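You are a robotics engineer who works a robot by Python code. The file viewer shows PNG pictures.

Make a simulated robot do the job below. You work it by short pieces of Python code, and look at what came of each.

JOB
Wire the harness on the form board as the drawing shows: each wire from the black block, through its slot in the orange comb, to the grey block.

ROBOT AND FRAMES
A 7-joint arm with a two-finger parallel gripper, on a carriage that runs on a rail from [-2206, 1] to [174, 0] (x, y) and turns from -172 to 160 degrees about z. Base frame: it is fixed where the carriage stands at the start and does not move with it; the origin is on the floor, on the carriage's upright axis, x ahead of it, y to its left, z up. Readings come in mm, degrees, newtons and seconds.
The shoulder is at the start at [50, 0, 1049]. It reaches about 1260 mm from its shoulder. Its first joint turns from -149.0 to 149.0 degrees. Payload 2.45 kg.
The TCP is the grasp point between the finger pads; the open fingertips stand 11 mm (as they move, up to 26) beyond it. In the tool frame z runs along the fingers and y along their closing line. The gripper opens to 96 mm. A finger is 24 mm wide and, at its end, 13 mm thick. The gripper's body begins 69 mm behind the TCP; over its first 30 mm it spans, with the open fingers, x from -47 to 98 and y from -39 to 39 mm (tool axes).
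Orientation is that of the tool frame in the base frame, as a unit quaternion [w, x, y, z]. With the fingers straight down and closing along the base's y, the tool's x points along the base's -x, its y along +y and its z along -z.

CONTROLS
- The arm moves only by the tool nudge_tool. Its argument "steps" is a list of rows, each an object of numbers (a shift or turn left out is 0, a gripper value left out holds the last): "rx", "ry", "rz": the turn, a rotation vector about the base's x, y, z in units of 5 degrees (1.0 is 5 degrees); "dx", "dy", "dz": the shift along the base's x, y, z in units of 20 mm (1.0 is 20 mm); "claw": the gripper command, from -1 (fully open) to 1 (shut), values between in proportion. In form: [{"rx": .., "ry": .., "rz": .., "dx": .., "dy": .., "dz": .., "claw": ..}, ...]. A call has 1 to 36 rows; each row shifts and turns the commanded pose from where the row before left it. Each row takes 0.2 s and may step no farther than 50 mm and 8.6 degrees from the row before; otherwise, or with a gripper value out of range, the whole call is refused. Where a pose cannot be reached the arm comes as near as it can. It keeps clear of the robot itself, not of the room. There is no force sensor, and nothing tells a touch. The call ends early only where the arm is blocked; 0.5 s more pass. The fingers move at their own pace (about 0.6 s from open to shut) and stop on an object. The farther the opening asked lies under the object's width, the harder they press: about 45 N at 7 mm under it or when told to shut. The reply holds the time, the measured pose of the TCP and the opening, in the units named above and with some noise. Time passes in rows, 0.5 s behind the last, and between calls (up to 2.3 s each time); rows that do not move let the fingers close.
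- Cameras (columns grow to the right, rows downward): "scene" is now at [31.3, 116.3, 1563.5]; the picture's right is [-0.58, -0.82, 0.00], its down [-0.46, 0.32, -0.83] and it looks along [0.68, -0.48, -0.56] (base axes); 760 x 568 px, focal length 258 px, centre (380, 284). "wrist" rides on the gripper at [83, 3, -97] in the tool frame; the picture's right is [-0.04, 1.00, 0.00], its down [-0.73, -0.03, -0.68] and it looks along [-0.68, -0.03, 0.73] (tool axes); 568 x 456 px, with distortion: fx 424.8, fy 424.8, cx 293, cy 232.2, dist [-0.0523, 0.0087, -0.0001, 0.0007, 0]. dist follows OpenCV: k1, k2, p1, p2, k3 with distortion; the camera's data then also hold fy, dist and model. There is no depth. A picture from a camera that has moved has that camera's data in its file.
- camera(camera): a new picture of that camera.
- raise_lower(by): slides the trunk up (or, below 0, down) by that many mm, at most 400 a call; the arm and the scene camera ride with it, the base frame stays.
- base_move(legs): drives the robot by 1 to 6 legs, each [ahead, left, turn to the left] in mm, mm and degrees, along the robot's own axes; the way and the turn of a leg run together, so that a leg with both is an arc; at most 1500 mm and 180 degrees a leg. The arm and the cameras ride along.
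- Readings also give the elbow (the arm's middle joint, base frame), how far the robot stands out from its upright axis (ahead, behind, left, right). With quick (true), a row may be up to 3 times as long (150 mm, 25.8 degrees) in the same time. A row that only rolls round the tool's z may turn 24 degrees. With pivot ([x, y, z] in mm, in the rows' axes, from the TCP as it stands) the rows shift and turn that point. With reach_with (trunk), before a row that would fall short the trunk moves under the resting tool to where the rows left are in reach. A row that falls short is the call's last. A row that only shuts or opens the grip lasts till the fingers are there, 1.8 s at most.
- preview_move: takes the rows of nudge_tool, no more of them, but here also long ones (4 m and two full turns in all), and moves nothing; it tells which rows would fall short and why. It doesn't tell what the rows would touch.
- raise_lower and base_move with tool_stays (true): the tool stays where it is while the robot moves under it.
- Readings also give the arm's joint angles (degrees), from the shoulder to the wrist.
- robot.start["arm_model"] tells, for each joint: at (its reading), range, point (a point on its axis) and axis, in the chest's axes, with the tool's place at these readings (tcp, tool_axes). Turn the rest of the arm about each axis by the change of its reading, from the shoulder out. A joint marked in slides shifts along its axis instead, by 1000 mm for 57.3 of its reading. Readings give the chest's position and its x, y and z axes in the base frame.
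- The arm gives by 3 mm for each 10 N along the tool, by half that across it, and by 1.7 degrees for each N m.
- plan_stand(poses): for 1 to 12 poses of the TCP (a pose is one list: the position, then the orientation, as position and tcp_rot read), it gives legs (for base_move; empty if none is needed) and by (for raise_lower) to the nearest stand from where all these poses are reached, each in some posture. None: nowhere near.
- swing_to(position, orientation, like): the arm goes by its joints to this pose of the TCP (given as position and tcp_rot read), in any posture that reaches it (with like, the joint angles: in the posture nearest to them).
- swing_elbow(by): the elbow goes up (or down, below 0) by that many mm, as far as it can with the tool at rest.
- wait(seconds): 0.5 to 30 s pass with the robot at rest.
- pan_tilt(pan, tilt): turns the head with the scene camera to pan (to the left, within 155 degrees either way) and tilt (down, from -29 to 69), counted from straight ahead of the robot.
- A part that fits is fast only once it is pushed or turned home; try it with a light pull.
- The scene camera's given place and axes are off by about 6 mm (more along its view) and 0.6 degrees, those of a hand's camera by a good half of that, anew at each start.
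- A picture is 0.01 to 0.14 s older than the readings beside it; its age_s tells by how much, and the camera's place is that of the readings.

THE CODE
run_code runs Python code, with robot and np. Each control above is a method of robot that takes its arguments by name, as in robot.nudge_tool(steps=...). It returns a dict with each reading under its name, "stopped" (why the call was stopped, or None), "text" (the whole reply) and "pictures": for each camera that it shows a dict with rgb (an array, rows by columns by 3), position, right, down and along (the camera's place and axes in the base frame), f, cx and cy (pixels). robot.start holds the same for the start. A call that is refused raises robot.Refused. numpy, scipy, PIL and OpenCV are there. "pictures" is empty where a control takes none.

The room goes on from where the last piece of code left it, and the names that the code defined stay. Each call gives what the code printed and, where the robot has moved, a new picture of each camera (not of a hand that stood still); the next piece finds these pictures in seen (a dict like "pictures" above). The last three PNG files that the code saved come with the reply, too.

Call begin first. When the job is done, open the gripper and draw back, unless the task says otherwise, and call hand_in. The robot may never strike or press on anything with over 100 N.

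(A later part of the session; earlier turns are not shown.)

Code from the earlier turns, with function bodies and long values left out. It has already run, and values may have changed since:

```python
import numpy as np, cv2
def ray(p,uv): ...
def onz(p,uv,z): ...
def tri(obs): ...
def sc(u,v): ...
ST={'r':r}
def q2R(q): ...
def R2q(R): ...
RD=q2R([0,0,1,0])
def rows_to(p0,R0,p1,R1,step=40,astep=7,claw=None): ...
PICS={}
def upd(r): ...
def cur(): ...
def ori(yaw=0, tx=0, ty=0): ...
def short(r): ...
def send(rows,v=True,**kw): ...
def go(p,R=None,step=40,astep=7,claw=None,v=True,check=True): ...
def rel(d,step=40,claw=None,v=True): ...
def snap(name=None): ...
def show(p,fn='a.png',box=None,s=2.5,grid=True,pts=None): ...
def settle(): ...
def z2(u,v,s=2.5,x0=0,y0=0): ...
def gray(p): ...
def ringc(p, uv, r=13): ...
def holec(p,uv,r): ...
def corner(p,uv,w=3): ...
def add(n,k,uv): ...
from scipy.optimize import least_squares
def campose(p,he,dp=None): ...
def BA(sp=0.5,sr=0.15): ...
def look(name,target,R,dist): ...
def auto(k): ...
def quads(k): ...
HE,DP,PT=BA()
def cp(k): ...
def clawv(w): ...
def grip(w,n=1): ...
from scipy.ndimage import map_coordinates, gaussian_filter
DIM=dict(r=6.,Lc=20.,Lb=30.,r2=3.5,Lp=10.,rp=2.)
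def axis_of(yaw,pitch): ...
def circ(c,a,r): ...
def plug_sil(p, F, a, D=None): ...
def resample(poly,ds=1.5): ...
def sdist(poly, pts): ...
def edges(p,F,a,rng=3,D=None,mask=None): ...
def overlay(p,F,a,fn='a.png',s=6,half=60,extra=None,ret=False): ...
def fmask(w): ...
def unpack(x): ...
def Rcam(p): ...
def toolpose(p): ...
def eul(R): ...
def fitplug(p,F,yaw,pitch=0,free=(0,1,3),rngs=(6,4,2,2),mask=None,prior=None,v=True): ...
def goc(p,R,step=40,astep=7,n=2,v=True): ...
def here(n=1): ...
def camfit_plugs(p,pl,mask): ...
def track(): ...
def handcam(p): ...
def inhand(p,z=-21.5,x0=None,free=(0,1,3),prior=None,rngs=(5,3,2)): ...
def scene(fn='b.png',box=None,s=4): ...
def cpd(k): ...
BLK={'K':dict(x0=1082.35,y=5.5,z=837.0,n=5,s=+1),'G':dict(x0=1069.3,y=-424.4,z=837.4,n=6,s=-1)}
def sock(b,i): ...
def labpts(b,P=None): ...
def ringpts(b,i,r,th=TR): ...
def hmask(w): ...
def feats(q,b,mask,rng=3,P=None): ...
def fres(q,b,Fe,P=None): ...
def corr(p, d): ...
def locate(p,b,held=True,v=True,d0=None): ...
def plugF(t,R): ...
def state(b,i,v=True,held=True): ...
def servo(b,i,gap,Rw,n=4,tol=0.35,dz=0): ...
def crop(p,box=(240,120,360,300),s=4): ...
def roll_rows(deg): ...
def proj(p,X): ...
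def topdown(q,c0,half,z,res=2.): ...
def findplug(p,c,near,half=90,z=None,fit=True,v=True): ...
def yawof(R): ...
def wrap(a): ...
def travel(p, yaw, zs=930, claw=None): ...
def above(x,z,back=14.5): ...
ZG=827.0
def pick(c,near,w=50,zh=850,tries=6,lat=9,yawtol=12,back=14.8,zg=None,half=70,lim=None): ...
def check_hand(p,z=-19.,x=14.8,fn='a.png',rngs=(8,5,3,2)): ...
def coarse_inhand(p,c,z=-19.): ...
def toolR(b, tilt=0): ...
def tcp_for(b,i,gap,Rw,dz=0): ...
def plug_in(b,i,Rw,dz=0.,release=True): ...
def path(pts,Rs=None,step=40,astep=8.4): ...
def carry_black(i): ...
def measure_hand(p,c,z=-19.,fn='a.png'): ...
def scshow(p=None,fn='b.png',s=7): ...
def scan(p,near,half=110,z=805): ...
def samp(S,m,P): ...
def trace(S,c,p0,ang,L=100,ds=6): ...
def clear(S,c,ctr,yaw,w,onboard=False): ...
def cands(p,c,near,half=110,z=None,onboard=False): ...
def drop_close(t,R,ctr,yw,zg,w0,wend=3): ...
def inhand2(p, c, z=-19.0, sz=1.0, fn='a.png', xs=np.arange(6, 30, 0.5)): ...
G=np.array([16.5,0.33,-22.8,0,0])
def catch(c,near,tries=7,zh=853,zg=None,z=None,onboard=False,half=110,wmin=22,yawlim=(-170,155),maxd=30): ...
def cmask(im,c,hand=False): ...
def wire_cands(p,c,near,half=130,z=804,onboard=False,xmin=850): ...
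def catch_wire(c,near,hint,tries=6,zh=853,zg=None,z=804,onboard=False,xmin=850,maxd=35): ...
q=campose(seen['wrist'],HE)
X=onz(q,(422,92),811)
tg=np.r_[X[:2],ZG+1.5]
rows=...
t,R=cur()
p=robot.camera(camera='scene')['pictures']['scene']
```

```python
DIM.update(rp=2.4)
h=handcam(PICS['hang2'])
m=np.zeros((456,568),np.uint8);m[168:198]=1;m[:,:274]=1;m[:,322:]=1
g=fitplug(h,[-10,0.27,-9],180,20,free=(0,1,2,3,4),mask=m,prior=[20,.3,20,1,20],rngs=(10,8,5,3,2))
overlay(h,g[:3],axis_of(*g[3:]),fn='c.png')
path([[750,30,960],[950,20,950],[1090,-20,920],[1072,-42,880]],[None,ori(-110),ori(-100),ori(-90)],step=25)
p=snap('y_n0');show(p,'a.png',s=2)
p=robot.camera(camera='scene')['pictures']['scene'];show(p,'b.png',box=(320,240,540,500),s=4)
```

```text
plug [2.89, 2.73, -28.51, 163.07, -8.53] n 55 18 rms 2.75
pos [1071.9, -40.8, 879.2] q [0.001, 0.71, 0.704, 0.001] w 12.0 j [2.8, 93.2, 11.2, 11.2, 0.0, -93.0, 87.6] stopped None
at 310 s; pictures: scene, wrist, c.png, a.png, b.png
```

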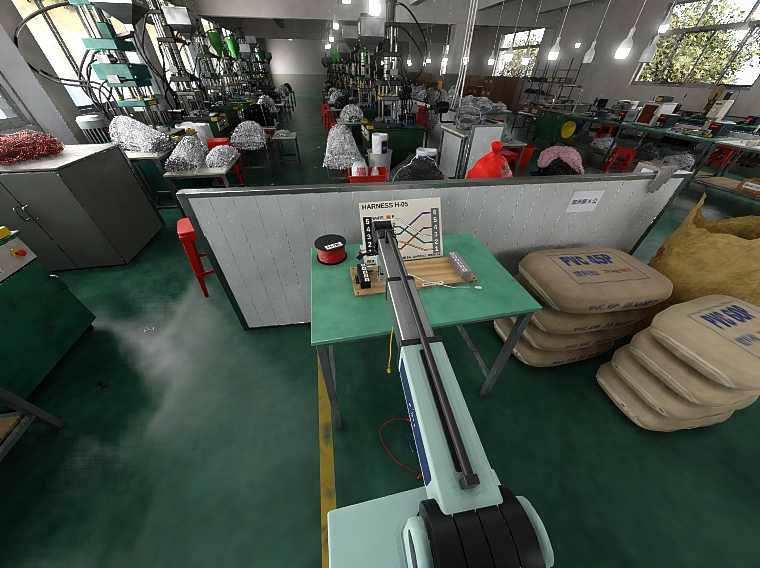

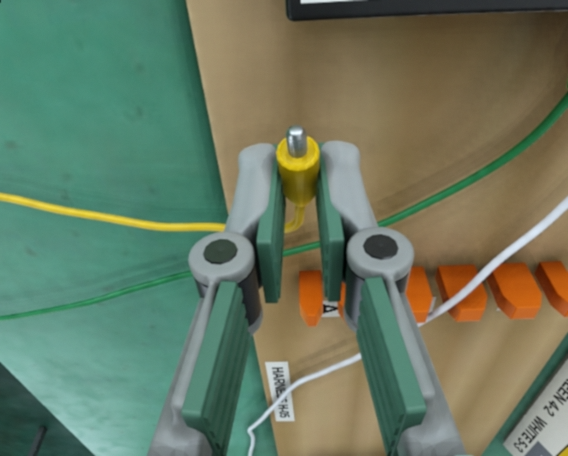

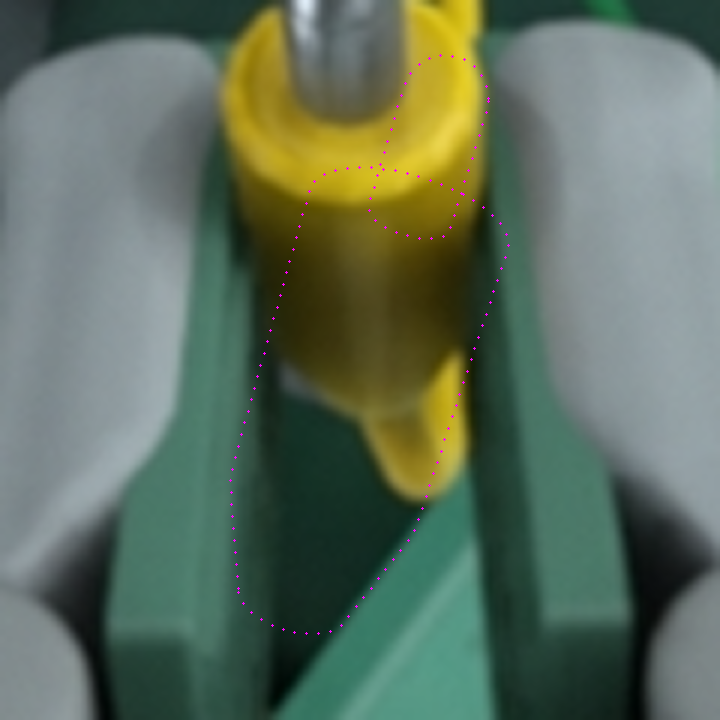

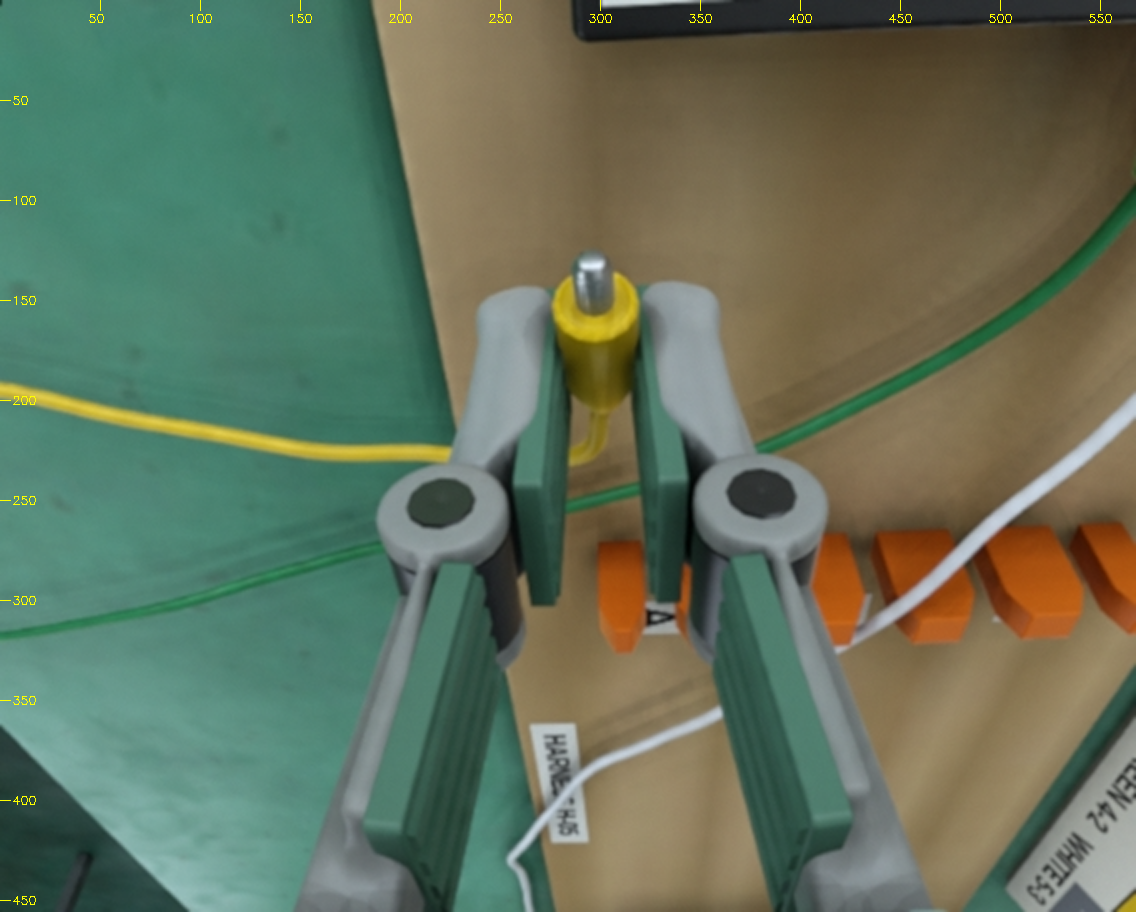

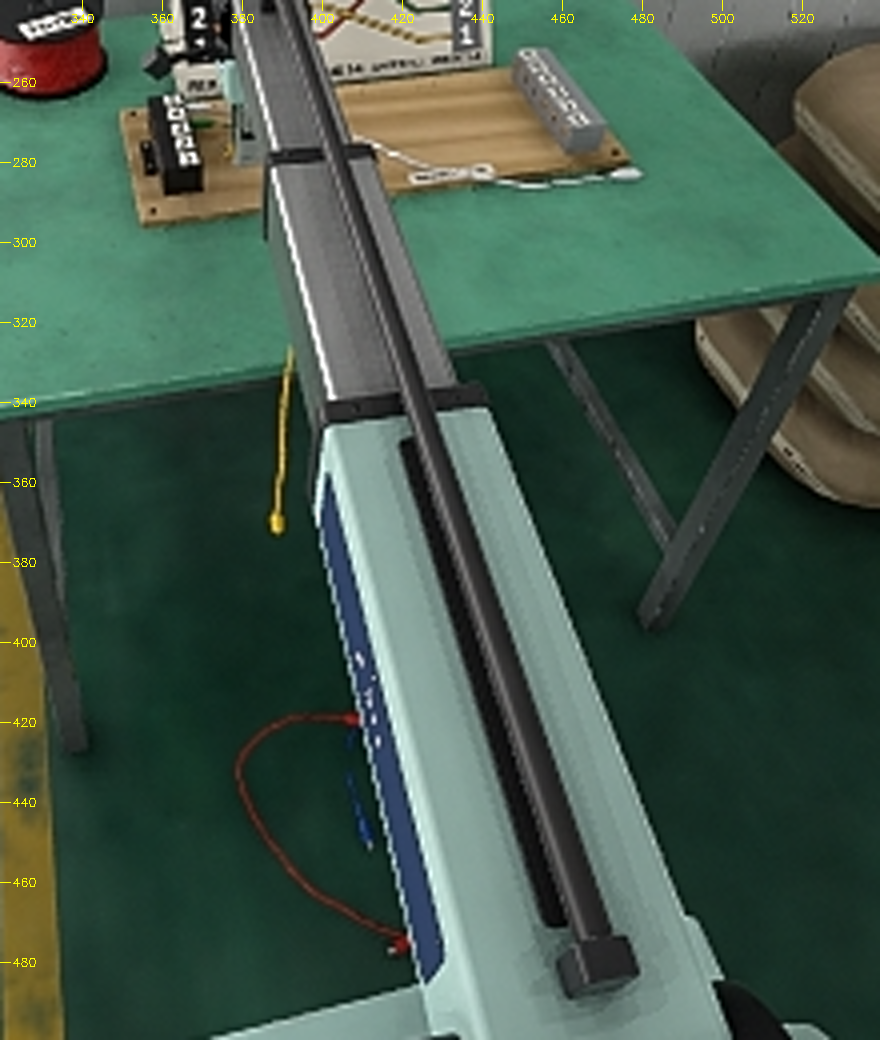

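```python
def inhand_rev(p,z=-19.,fn='a.png',sz=1.0,xs=np.arange(-28,-4,.5),pitch=False):
    h=handcam(p);im=gaussian_filter(p['rgb'].astype(np.float32),(.8,.8,0));best=[]
    for x in xs:
        F=np.array([x,.27,z]);b,pin=plug_sil(h,F,np.array([-1.,0,0]));Q,N=resample(b);Q2,N2=resample(pin)
        k=(np.abs(N[:,1])>.6)&(sdist(pin,Q)>1)&~((N[:,1]>0)&(np.abs(Q[:,0]-Q[:,0].mean())<8));k2=(sdist(b,Q2)>1)
        Q=np.vstack([Q[k],Q2[k2]]);N=np.vstack([N[k],N2[k2]])
        f=lambda U:np.stack([map_coordinates(im[...,j],[U[:,1],U[:,0]],order=1) for j in range(3)],1)
        A,B=f(Q+1.3*N),f(Q-1.3*N);best.append(np.mean(np.linalg.norm(A-B,axis=1)/(np.linalg.norm(A+B,axis=1)/2+40)))
    x=xs[int(np.argmax(best))];print('coarse',x,'%.2f'%max(best))
    m=np.zeros((456,568),np.uint8);v0=int(proj(h,[-11,0,z])[0][1]);v1=int(proj(h,[x+20,0,z])[0][1]);m[v0:v1]=1;m[:,:274]=1;m[:,323:]=1
    g=fitplug(h,[x,.27,z],180,0,free=(0,1,2,3,4) if pitch else (0,1,2,3),mask=m,prior=[20,.1,sz*.4,.3,2.],rngs=(3,2))
    if fn: overlay(h,g[:3],axis_of(*g[3:]),fn=fn)
    return g
goc([1062,-44,848],ori(-90),step=12,n=1)
t,R,p=here();goc([1060,-44,841],ori(-90),step=4,n=1);t,R,p=here();print(t)
send([dict(claw=clawv(16.5)),dict(dy=3/20,dz=float((838.8-t[2])/20)),dict(dz=0.),dict(dz=0.,claw=clawv(3)),dict(claw=clawv(3))])
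p=snap('y_n1');g=inhand_rev(p,-18.7)
```

```text
[1059.   -44.9  840.9]
pos [1059.8, -41.9, 837.6] q [0.0, 0.707, 0.707, 0.0] w 11.2 j [2.9, 90.4, 10.9, 10.9, 0.0, -90.3, 87.1] stopped None
coarse -25.0 0.28
plug [-25.43, 0.66, -18.12, 178.61, 0.0] n 108 15 rms 1.78
at 319 s; pictures: scene, wrist, a.png
```

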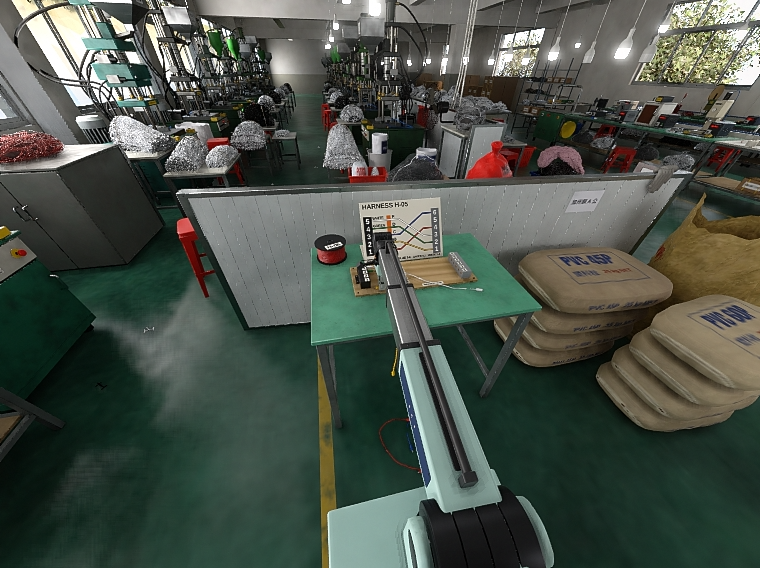

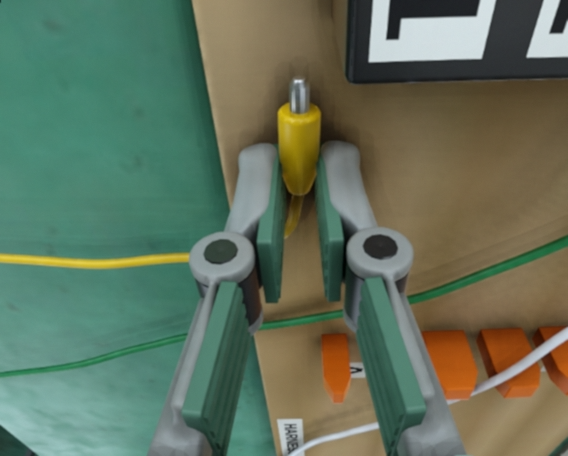

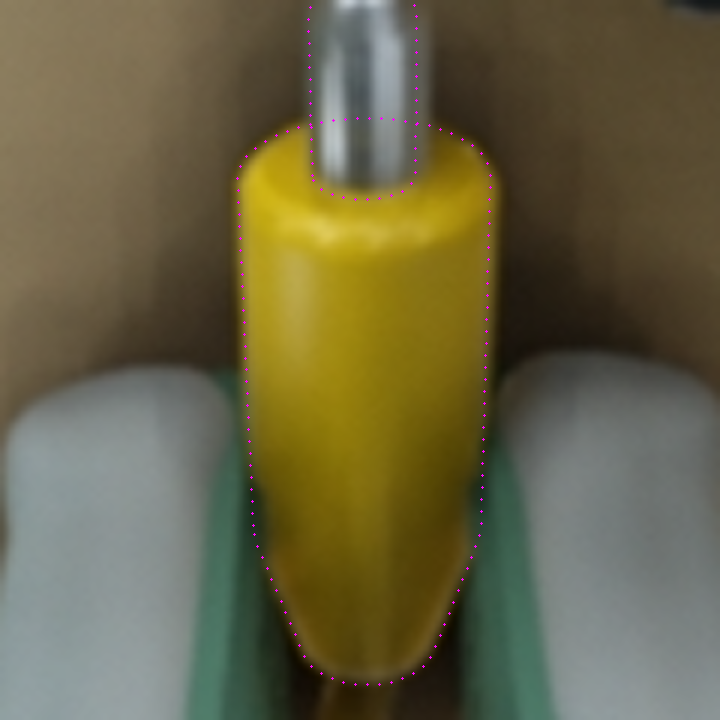

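```python
send([dict(claw=clawv(17)),dict(dy=10/20,dz=.5/20),dict(dz=0.),dict(dz=0.,claw=clawv(3)),dict(claw=clawv(3))])
p=snap('y_n2');g=inhand_rev(p,-18.5,fn='a.png');inhand_rev(p,-18.5,fn=None,pitch=True)
```

```text
pos [1060.4, -32.2, 838.4] q [0.0, 0.707, 0.707, 0.0] w 11.8 j [2.2, 90.4, 10.9, 10.9, 0.0, -90.4, 87.8] stopped None
coarse -20.0 0.12
plug [-19.99, 0.68, -18.84, 179.42, 0.0] n 41 23 rms 1.88
coarse -20.0 0.12
plug [-20.19, 0.71, -18.69, 179.68, 1.98] n 44 20 rms 1.84
at 325 s; pictures: scene, wrist, a.png
```

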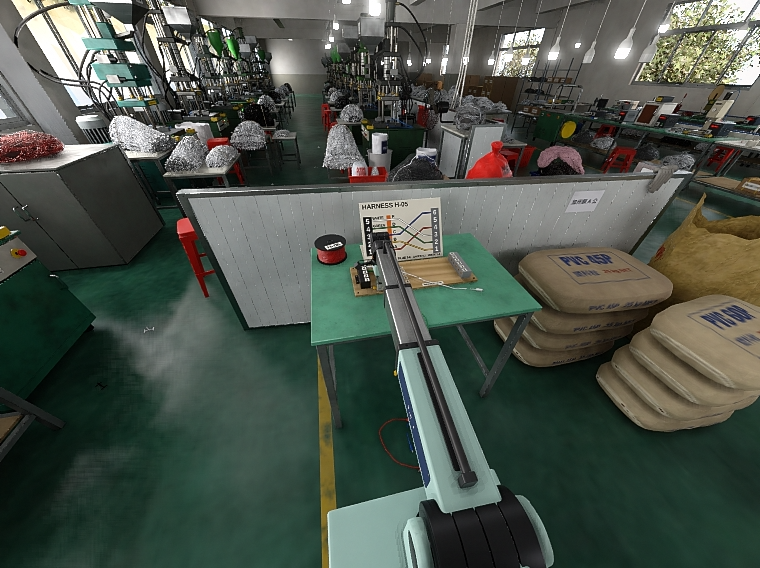

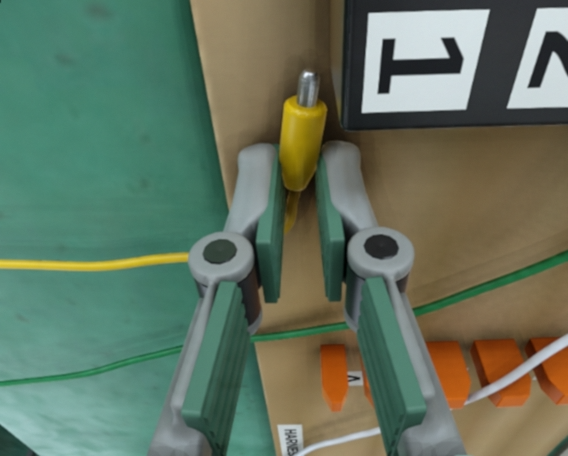

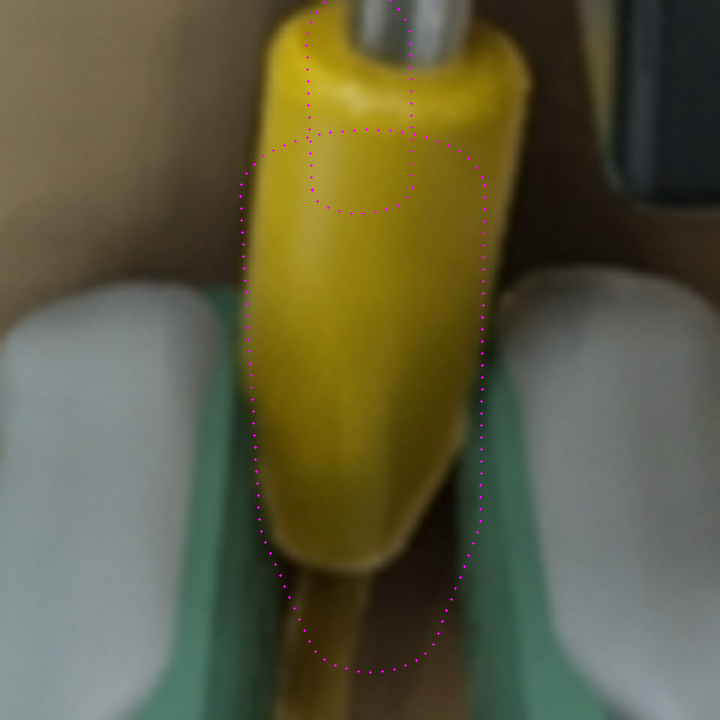

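```python
rel([0,-8,5],step=5,v=False);t,R,p=here()
send(rows_to(t,R,[1096,-40,843.5],ori(-90),step=12)+rows_to([0,0,0],RD,[-6,4,-4.7],RD,step=4),v=False)
p=snap();t,R,q,d,Fe=locate(p,'K',held=False);print(t,ST['r']['position'])
send([dict(claw=clawv(16.5))]+rows_to(t,RD,[t[0],-19.5,t[2]],RD,step=4)+[dict(dz=0.),dict(dz=0.,claw=clawv(3)),dict(claw=clawv(3))])
p=snap('y_n3');g=inhand_rev(p,-18.5,fn='a.png');inhand_rev(p,-18.5,fn=None,pitch=True)
```

```text
loc [0.0, 0.0, 0.0, 0.0, 0.0, 0.0] rings [] corners 0 rms 0.00
[1089.4  -36.4  839. ] [1090.0, -36.7, 838.6]
pos [1089.9, -24.1, 839.7] q [0.002, 0.709, 0.705, -0.006] w 11.3 j [1.4, 90.5, 11.8, 11.8, -0.8, -90.8, 88.8] stopped None
coarse -22.0 0.23
plug [-24.1, 0.6, -13.58, 179.37, 0.0] n 34 16 rms 2.08
coarse -22.0 0.23
plug [-22.36, 0.68, -18.5, 179.11, -8.14] n 36 19 rms 1.32
at 336 s; pictures: scene, wrist, a.png
```

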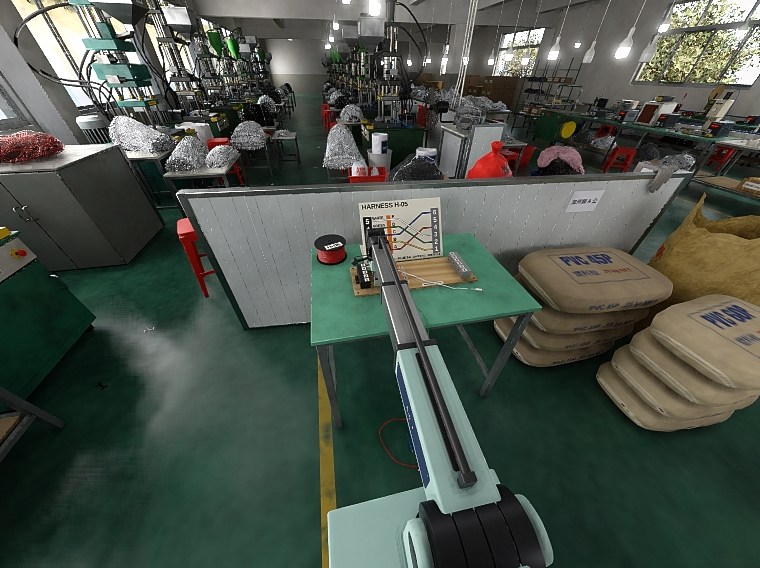

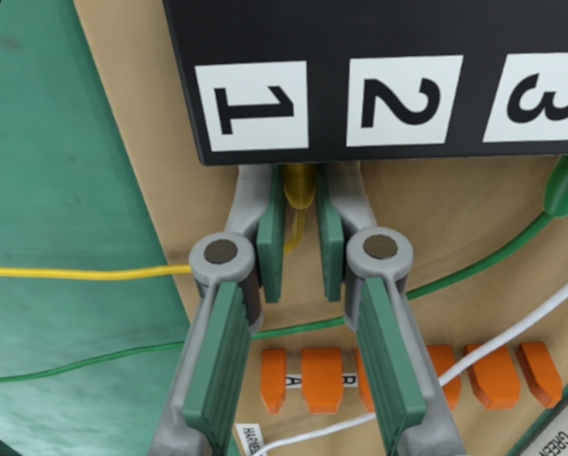

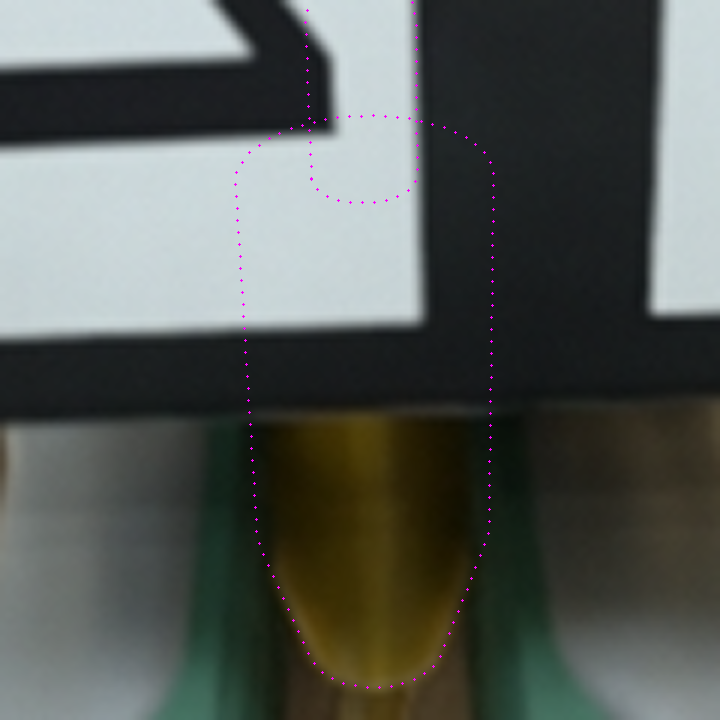

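```python
path([[1090,-36,839.7],[1095,-50,852]],[None,None],step=6)
p=snap('y_n4');g=inhand_rev(p,-18.5,fn='a.png');g2=inhand_rev(p,-18.5,fn='b.png',pitch=True)
```

```text
pos [1095.0, -45.7, 852.6] q [-0.002, 0.708, 0.707, -0.002] w 11.3 j [3.0, 91.3, 11.9, 11.9, 0.0, -91.6, 87.1] stopped None
coarse -19.5 0.25
plug [-20.64, 0.32, -16.65, 178.72, 0.0] n 72 31 rms 1.68
coarse -19.5 0.25
plug [-20.92, 0.3, -15.91, 179.11, 3.58] n 78 31 rms 1.60
at 341 s; pictures: scene, wrist, a.png, b.png
```

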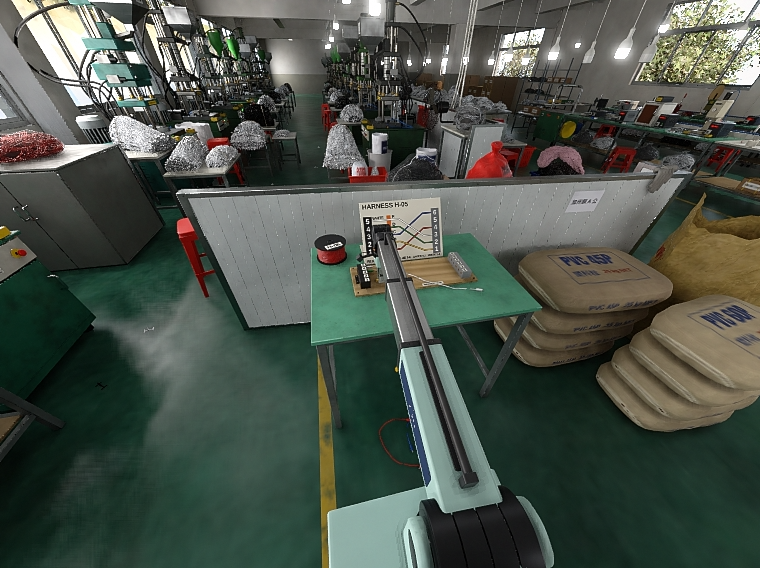

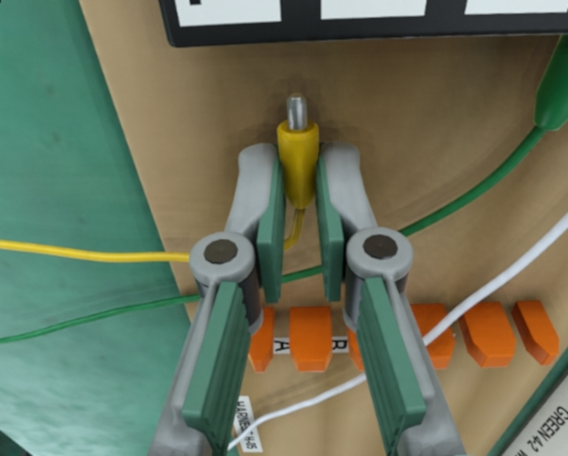

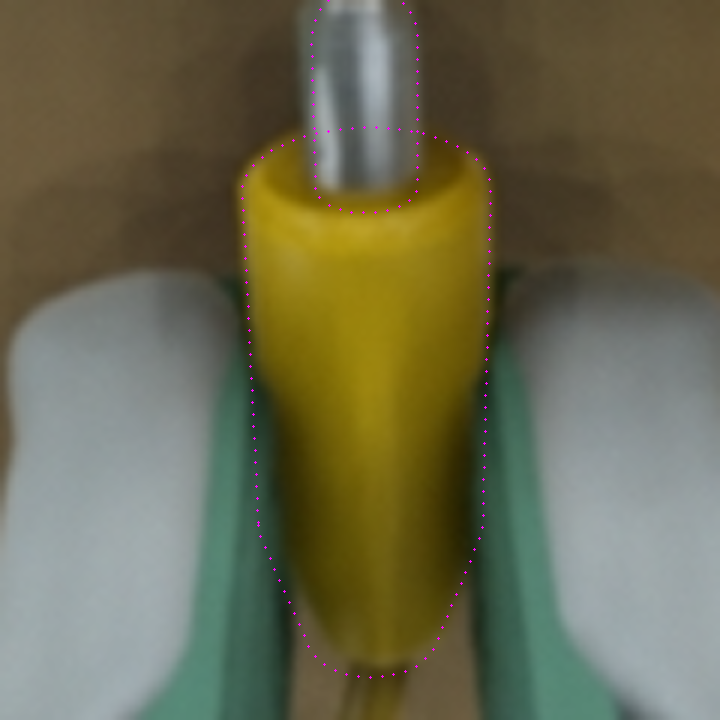

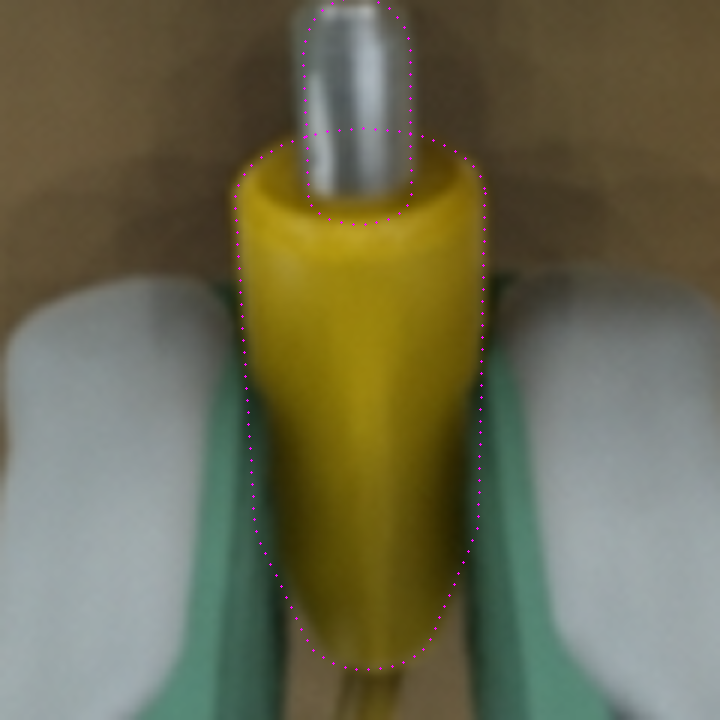

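```python
def locate_top(p,b,v=True):
    im=p['rgb'].astype(int);g_=gray(p);q=corr(p,np.zeros(6));L=labpts(b);U=proj(q,L)
    ok=(U[:,0]>-20)&(U[:,0]<590)&(U[:,1]>-20)&(U[:,1]<470);reg=np.zeros(g_.shape,np.uint8)
    for i in range(BLK[b]['n']): cv2.fillConvexPoly(reg,cv2.convexHull(np.clip(U[4*i:4*i+4],-2000,2000).astype(np.int32)),1)
    thr=np.percentile(g_[reg>0],70)*(0.6 if b=='K' else 0.82)
    m=((g_>thr)&(cv2.dilate(reg,np.ones((25,25),np.uint8))>0)&(im[...,2]>.85*im[...,0])).astype(np.uint8)
    cs,_=cv2.findContours(m,cv2.RETR_EXTERNAL,cv2.CHAIN_APPROX_NONE);C=[]
    for c in cs:
        if cv2.contourArea(c)<400: continue
        for a in cv2.approxPolyDP(cv2.convexHull(c),4,True)[:,0]:
            if 5<a[0]<562 and 5<a[1]<450: C.append(corner(p,a.astype(float),3))
    C=np.array(C);d=np.zeros(6)
    for lim in (14,4,2):
        U=proj(corr(p,d),L);D=np.linalg.norm(U[:,None]-C[None],axis=2);M=[(j,C[D[j].argmin()]) for j in range(len(L)) if D[j].min()<lim]
        s=least_squares(lambda d:np.r_[fres(corr(p,d),b,([],M)),d[:3]/1.5,d[3:]/.15],d,loss='soft_l1');d=s.x
    t,R=toolpose(campose(p,np.zeros(6),d))
    if v: print('loc',np.round(d,2).tolist(),'corners',len(M),'rms %.2f'%np.sqrt(np.mean(s.fun**2)))
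    return t,R,corr(p,d),d,([],M)
for k in ['y_n2','y_n3','y_n4']: print(locate_top(PICS[k],'K')[0],PICS[k]['tcp'])
def state(b,i,v=True,held=True):
    p=snap('st')
    t,R,q,d,Fe=locate_top(p,b,v=False) if abs(G[3])>90 else locate(p,b,v=False,held=held)
    F=plugF(t,R);e=F-sock(b,i);ax=(R*RD.inv()).apply(axis_of(G[3],G[4]))
    if v: print('F-sock',np.round(e,2).tolist(),'axis',np.round(ax,3).tolist(),'nf',len(Fe[0]),len(Fe[1]),'d',d[:3],'w',ST['r']['grip_width'])
    return e,t,R,p
G=np.array([-20.6,0.3,-16.6,179.2,1.5]);Rw=toolR('K');print(eul(Rw))
path([tcp_for('K',2,20,Rw,2),tcp_for('K',2,14,Rw,0)],[Rw,Rw],step=8)
e,t,R,p=servo('K',2,13,Rw,dz=-.6);show(p,'a.png',s=2)
```

```text
loc [0.35, 0.47, 0.26, -0.03, -0.01, -0.06] corners 6 rms 1.04
[1059.2  -31.3  837.6] [1060.4, -32.2, 838.4]
loc [0.1, 1.23, -0.85, -0.05, -0.05, -0.08] corners 10 rms 0.92
[1089.6  -23.7  838.7] [1089.9, -24.1, 839.7]
loc [0.59, 0.42, -0.81, 0.01, -0.06, -0.09] corners 5 rms 0.84
[1094.3  -45.   850.6] [1095.0, -45.7, 852.6]
[-89.2, -1.5, 0.0]
pos [1109.4, -28.9, 853.0] q [0.01, 0.703, 0.712, -0.008] w 11.3 j [1.5, 91.4, 12.3, 12.3, -1.5, -91.1, 87.7] stopped None
F-sock [-0.76, -12.87, -2.23] axis [0.002, 1.0, -0.001] nf 0 14 d [-0.4 -0.2 -0.9] w 11.3
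F-sock [0.19, -13.18, -0.14] axis [0.003, 1.0, -0.001] nf 0 14 d [-1.   1.4  0. ] w 11.3
F-sock [0.18, -13.15, -0.22] axis [0.003, 1.0, -0.001] nf 0 14 d [-1.   1.5 -0. ] w 11.3
F-sock [0.38, -12.14, -1.26] axis [0.003, 1.0, -0.002] nf 0 14 d [ 0.5  1.4 -0.6] w 11.3
F-sock [0.12, -13.24, -0.18] axis [0.003, 1.0, -0.002] nf 0 14 d [ 0.5  0.1 -0.6] w 11.3
at 351 s; pictures: scene, wrist, a.png
```

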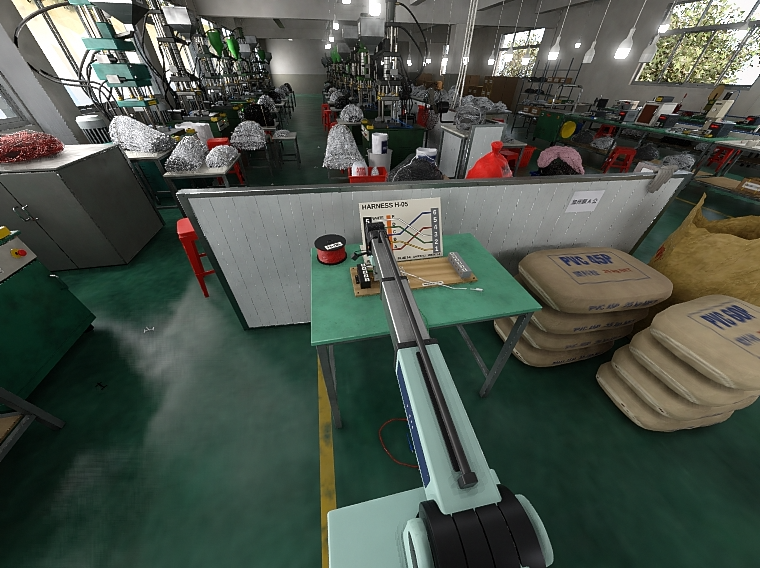

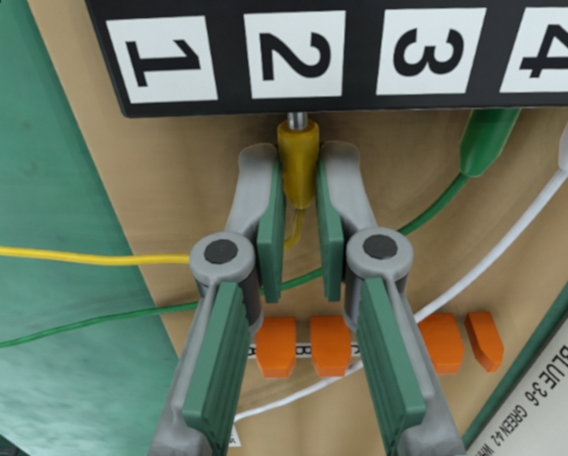

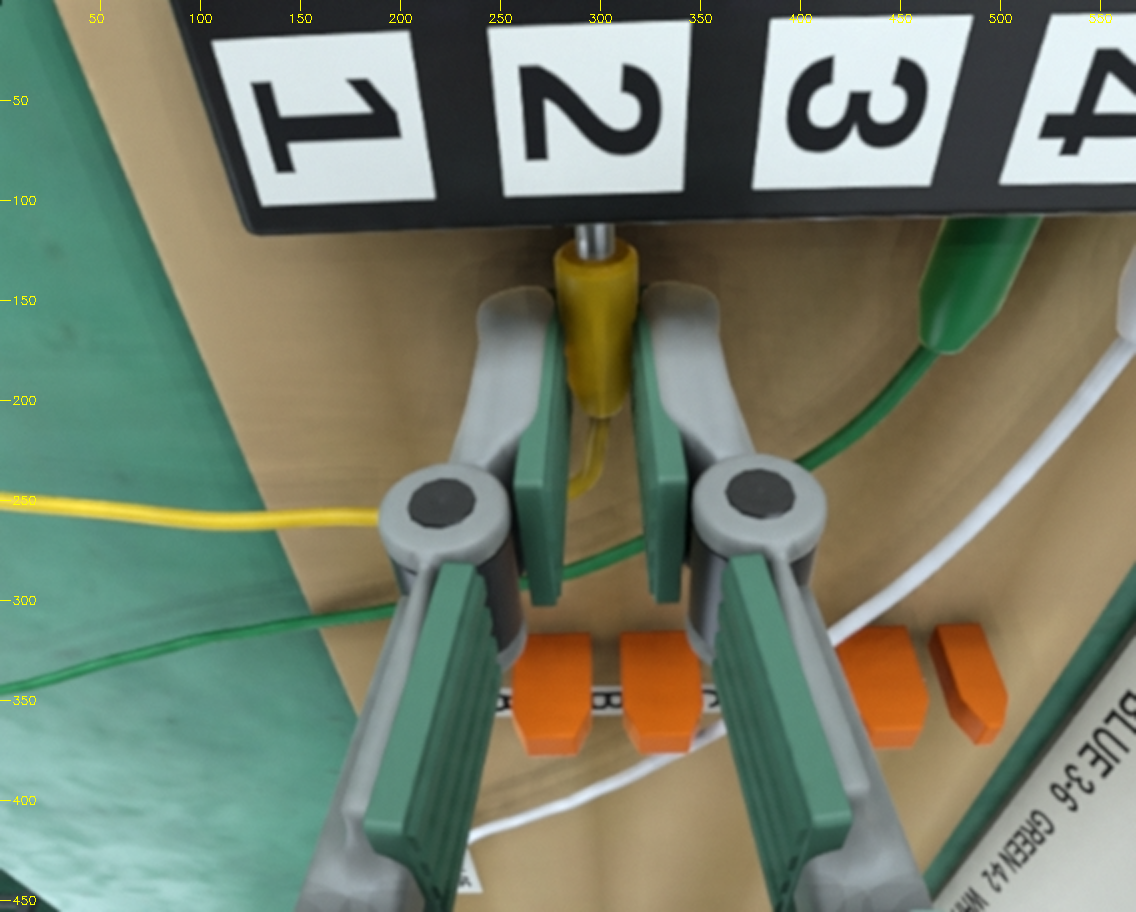

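```python
ok=plug_in('K',2,Rw,dz=-.4)
p=robot.camera(camera='scene')['pictures']['scene'];show(p,'a.png',box=(320,240,540,500),s=4)
```

```text
F-sock [0.12, -13.17, -0.22] axis [0.003, 1.0, -0.002] nf 0 14 d [ 0.5  0.  -0.5] w 11.3
F-sock [-0.21, -8.47, -0.28] axis [0.005, 1.0, -0.007] nf 0 14 d [-0.4  1.  -0.6] w 11.3
pin did not enter
at 359 s; pictures: scene, wrist, b.png, a.png
```

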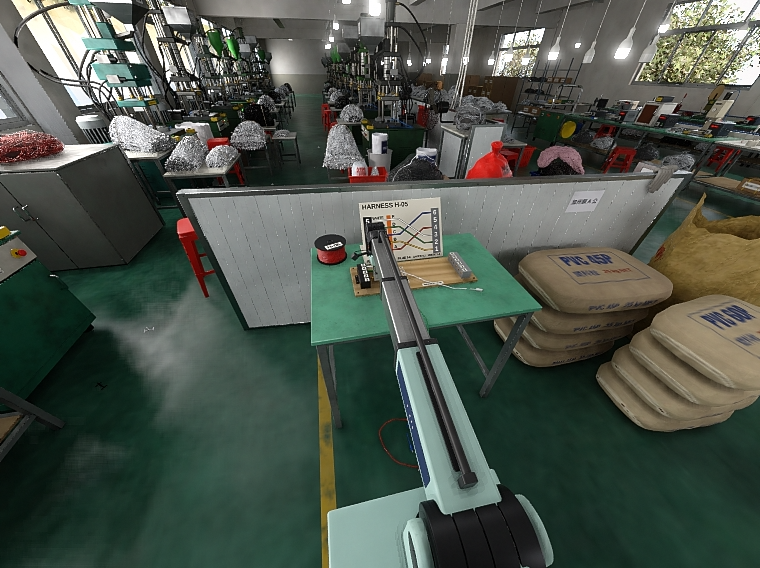

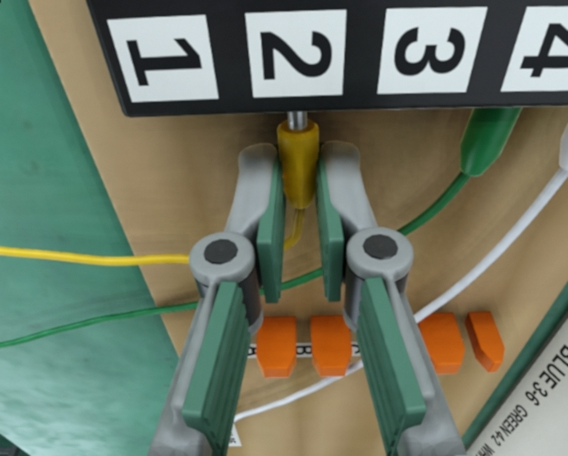

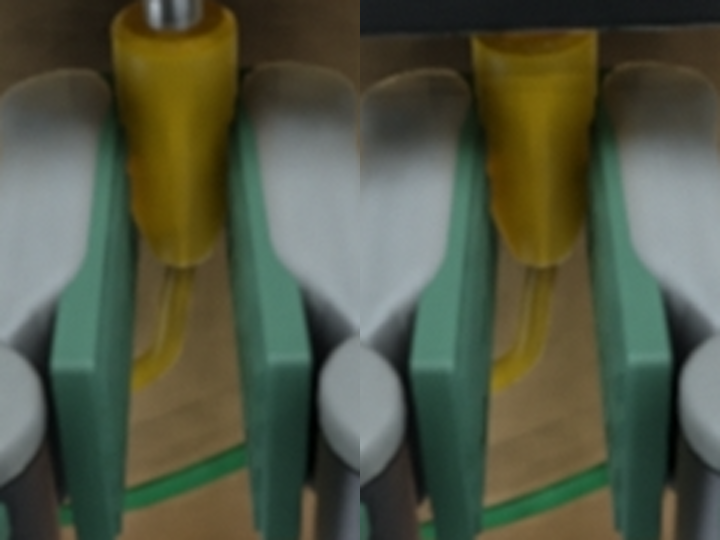

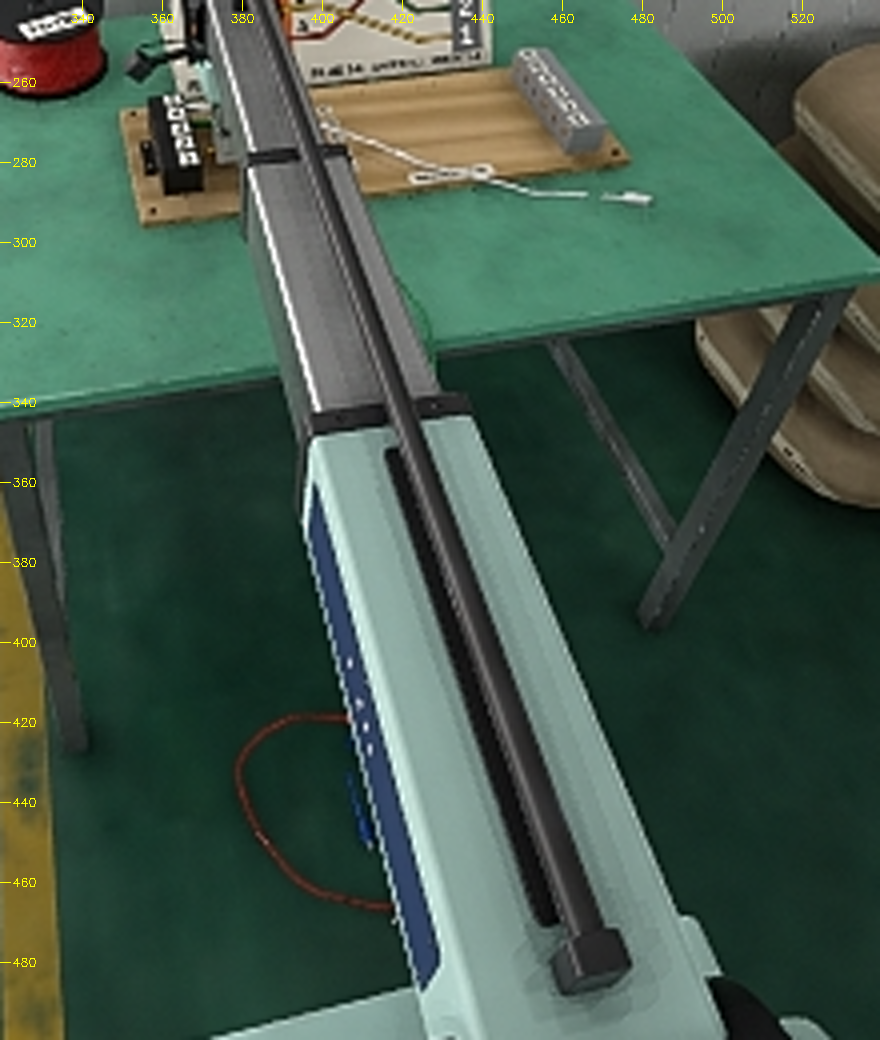

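```python
G=np.array([-19.4,0.3,-18.7,179.2,0]);Rw=toolR('K')
ok=plug_in('K',2,Rw,dz=-.4)
```

```text
F-sock [-0.06, -14.59, -2.21] axis [0.003, 1.0, -0.027] nf 0 14 d [-0.   1.  -0.9] w 11.3
F-sock [-0.17, -12.96, -0.59] axis [-0.003, 1.0, 0.001] nf 0 14 d [-1.3  0.8 -0.6] w 11.3
F-sock [0.23, -7.48, -0.12] axis [-0.001, 1.0, -0.003] nf 0 14 d [-0.8  0.6 -0.1] w 11.3
F-sock [0.11, -0.88, -0.08] axis [0.002, 1.0, -0.01] nf 0 15 d [ 0.3  0.4 -0.3] w 11.3
F-sock [0.1, -0.94, -0.1] axis [0.0, 1.0, -0.002] nf 0 15 d [ 1.   0.2 -1.8] w 11.3
seated 371.7
at 372 s; pictures: scene, wrist, b.png
```

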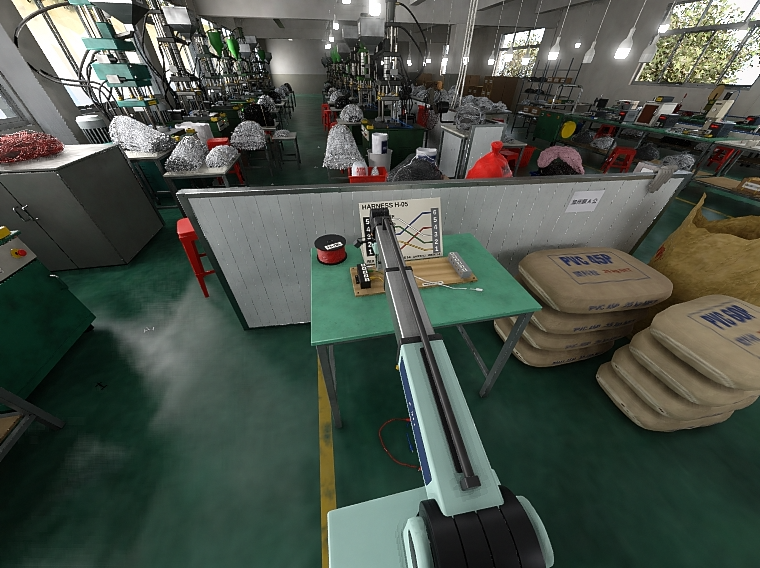

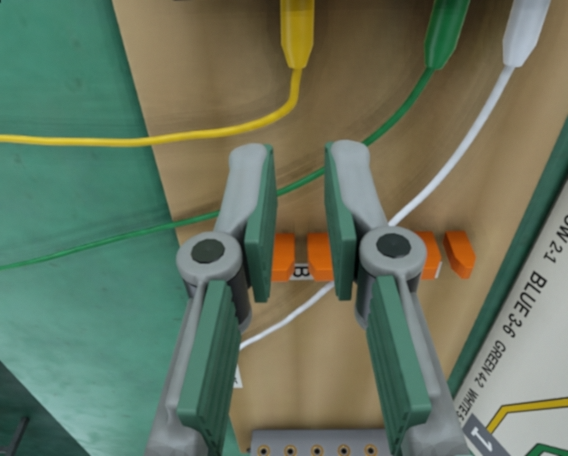

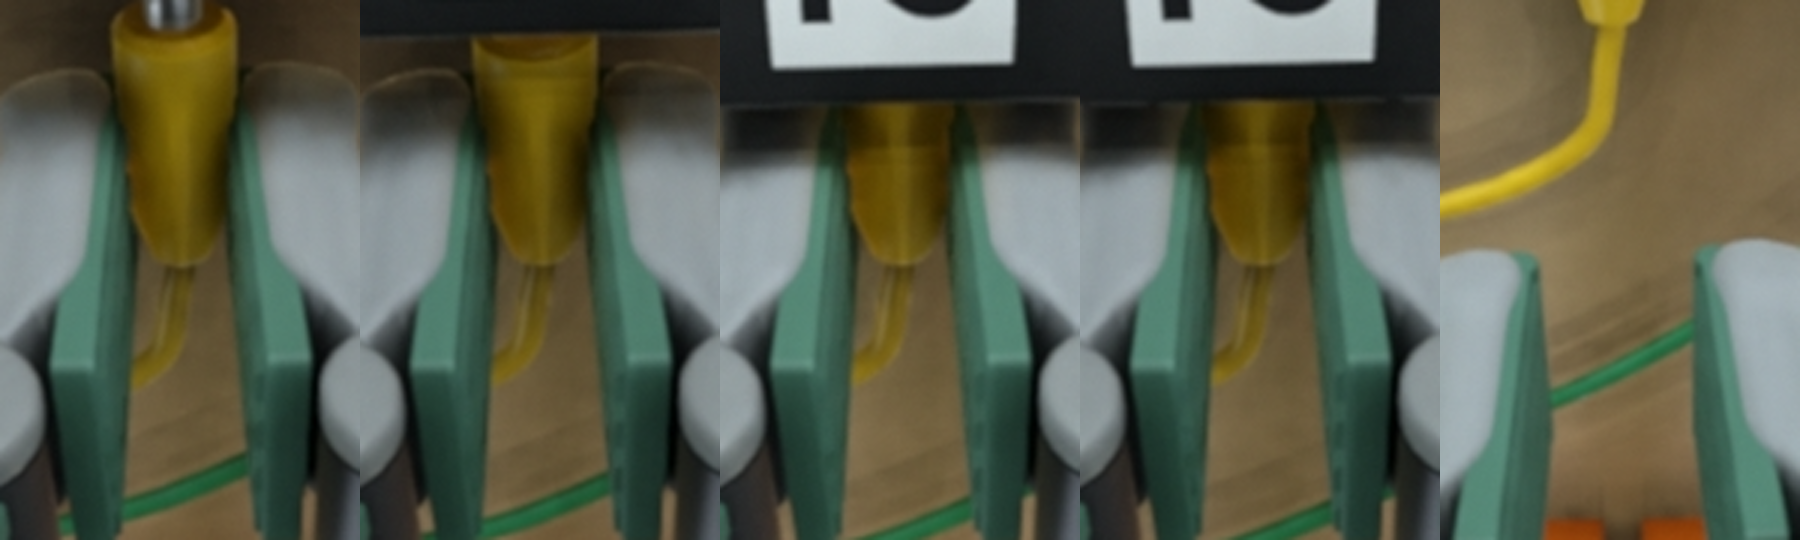

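```python
def catch(c,near,tries=7,zh=853,zg=None,z=None,onboard=False,half=110,wmin=30,yawlim=(-195,145),maxd=28,plug_only=True):
    zg=zg or ZG
    for k in range(tries):
        p=snap('last');t,R=toolpose(p);x,S,out=cands(p,c,near,half=half,z=z,onboard=onboard)
        if x is None:
            print('not seen')
            if t[2]<zh+40:
                send(rows_to(t,R,t-axis_of(yawof(R),0)*40+[0,0,70],R,step=45,claw=-1.0),v=False);continue
            return None
        near=x[:2];good=[o for o in (out[:1] if plug_only else out) if o[3]>=wmin]
        print(ST['r']['time_s'],x,[(o[0],o[3]) for o in out[:6]])
        o=good[0] if good else out[0]
        y0=yawof(R);yw=y0+wrap(o[2]-y0);ctr=o[1]
        if not yawlim[0]<yw<yawlim[1]: print('yaw',yw);return None
        if good and np.linalg.norm(ctr-t[:2])<maxd and abs(yw-y0)<17 and t[2]<zh+15:
            r=drop_close(t,R,ctr,yw,zg,o[3],0 if o[0]>0 else 3);return snap('grip')
        rows=[]
        if abs(yw-y0)>50: rows+=roll_rows(yw-y0);R=ori(yw)
        send(rows+rows_to(t,R,np.r_[ctr,zh],ori(yw),step=48,astep=8.5,claw=clawv(64)),v=False)
    return None
t,R=cur()
send(rows_to(t,R,[1080,-100,940],ori(-90),step=48)+rows_to([1080,-100,940],RD,[985,-410,910],RD,step=48,claw=-1.0),v=False)
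p=catch('white',(985,-480))
show(PICS['last'],'b.png',s=1.5)
if p is not None and 10.5<ST['r']['grip_width']<13.5: g=inhand2(p,'white',-19)
```

```text
377.7 [ 965.9 -484.8  807.5 -113.1    0. ] [(0, 56), (28, 46), (34, 46), (40, 46), (46, 38), (52, 38)]
379.8 [ 966.2 -486.   807.5 -114.4    0. ] [(0, 56), (28, 46), (34, 46)]
pos [974.6, -473.0, 826.1] q [0.001, 0.839, 0.544, -0.002] w 11.3 j [32.1, 89.7, 12.3, 12.3, -0.3, -89.6, 82.1] stopped None
coarse 14.5 0.49
plug [14.79, 0.63, -19.37, 1.38, 0.0] n 58 20 rms 1.51
at 383 s; pictures: scene, wrist, b.png, a.png
```

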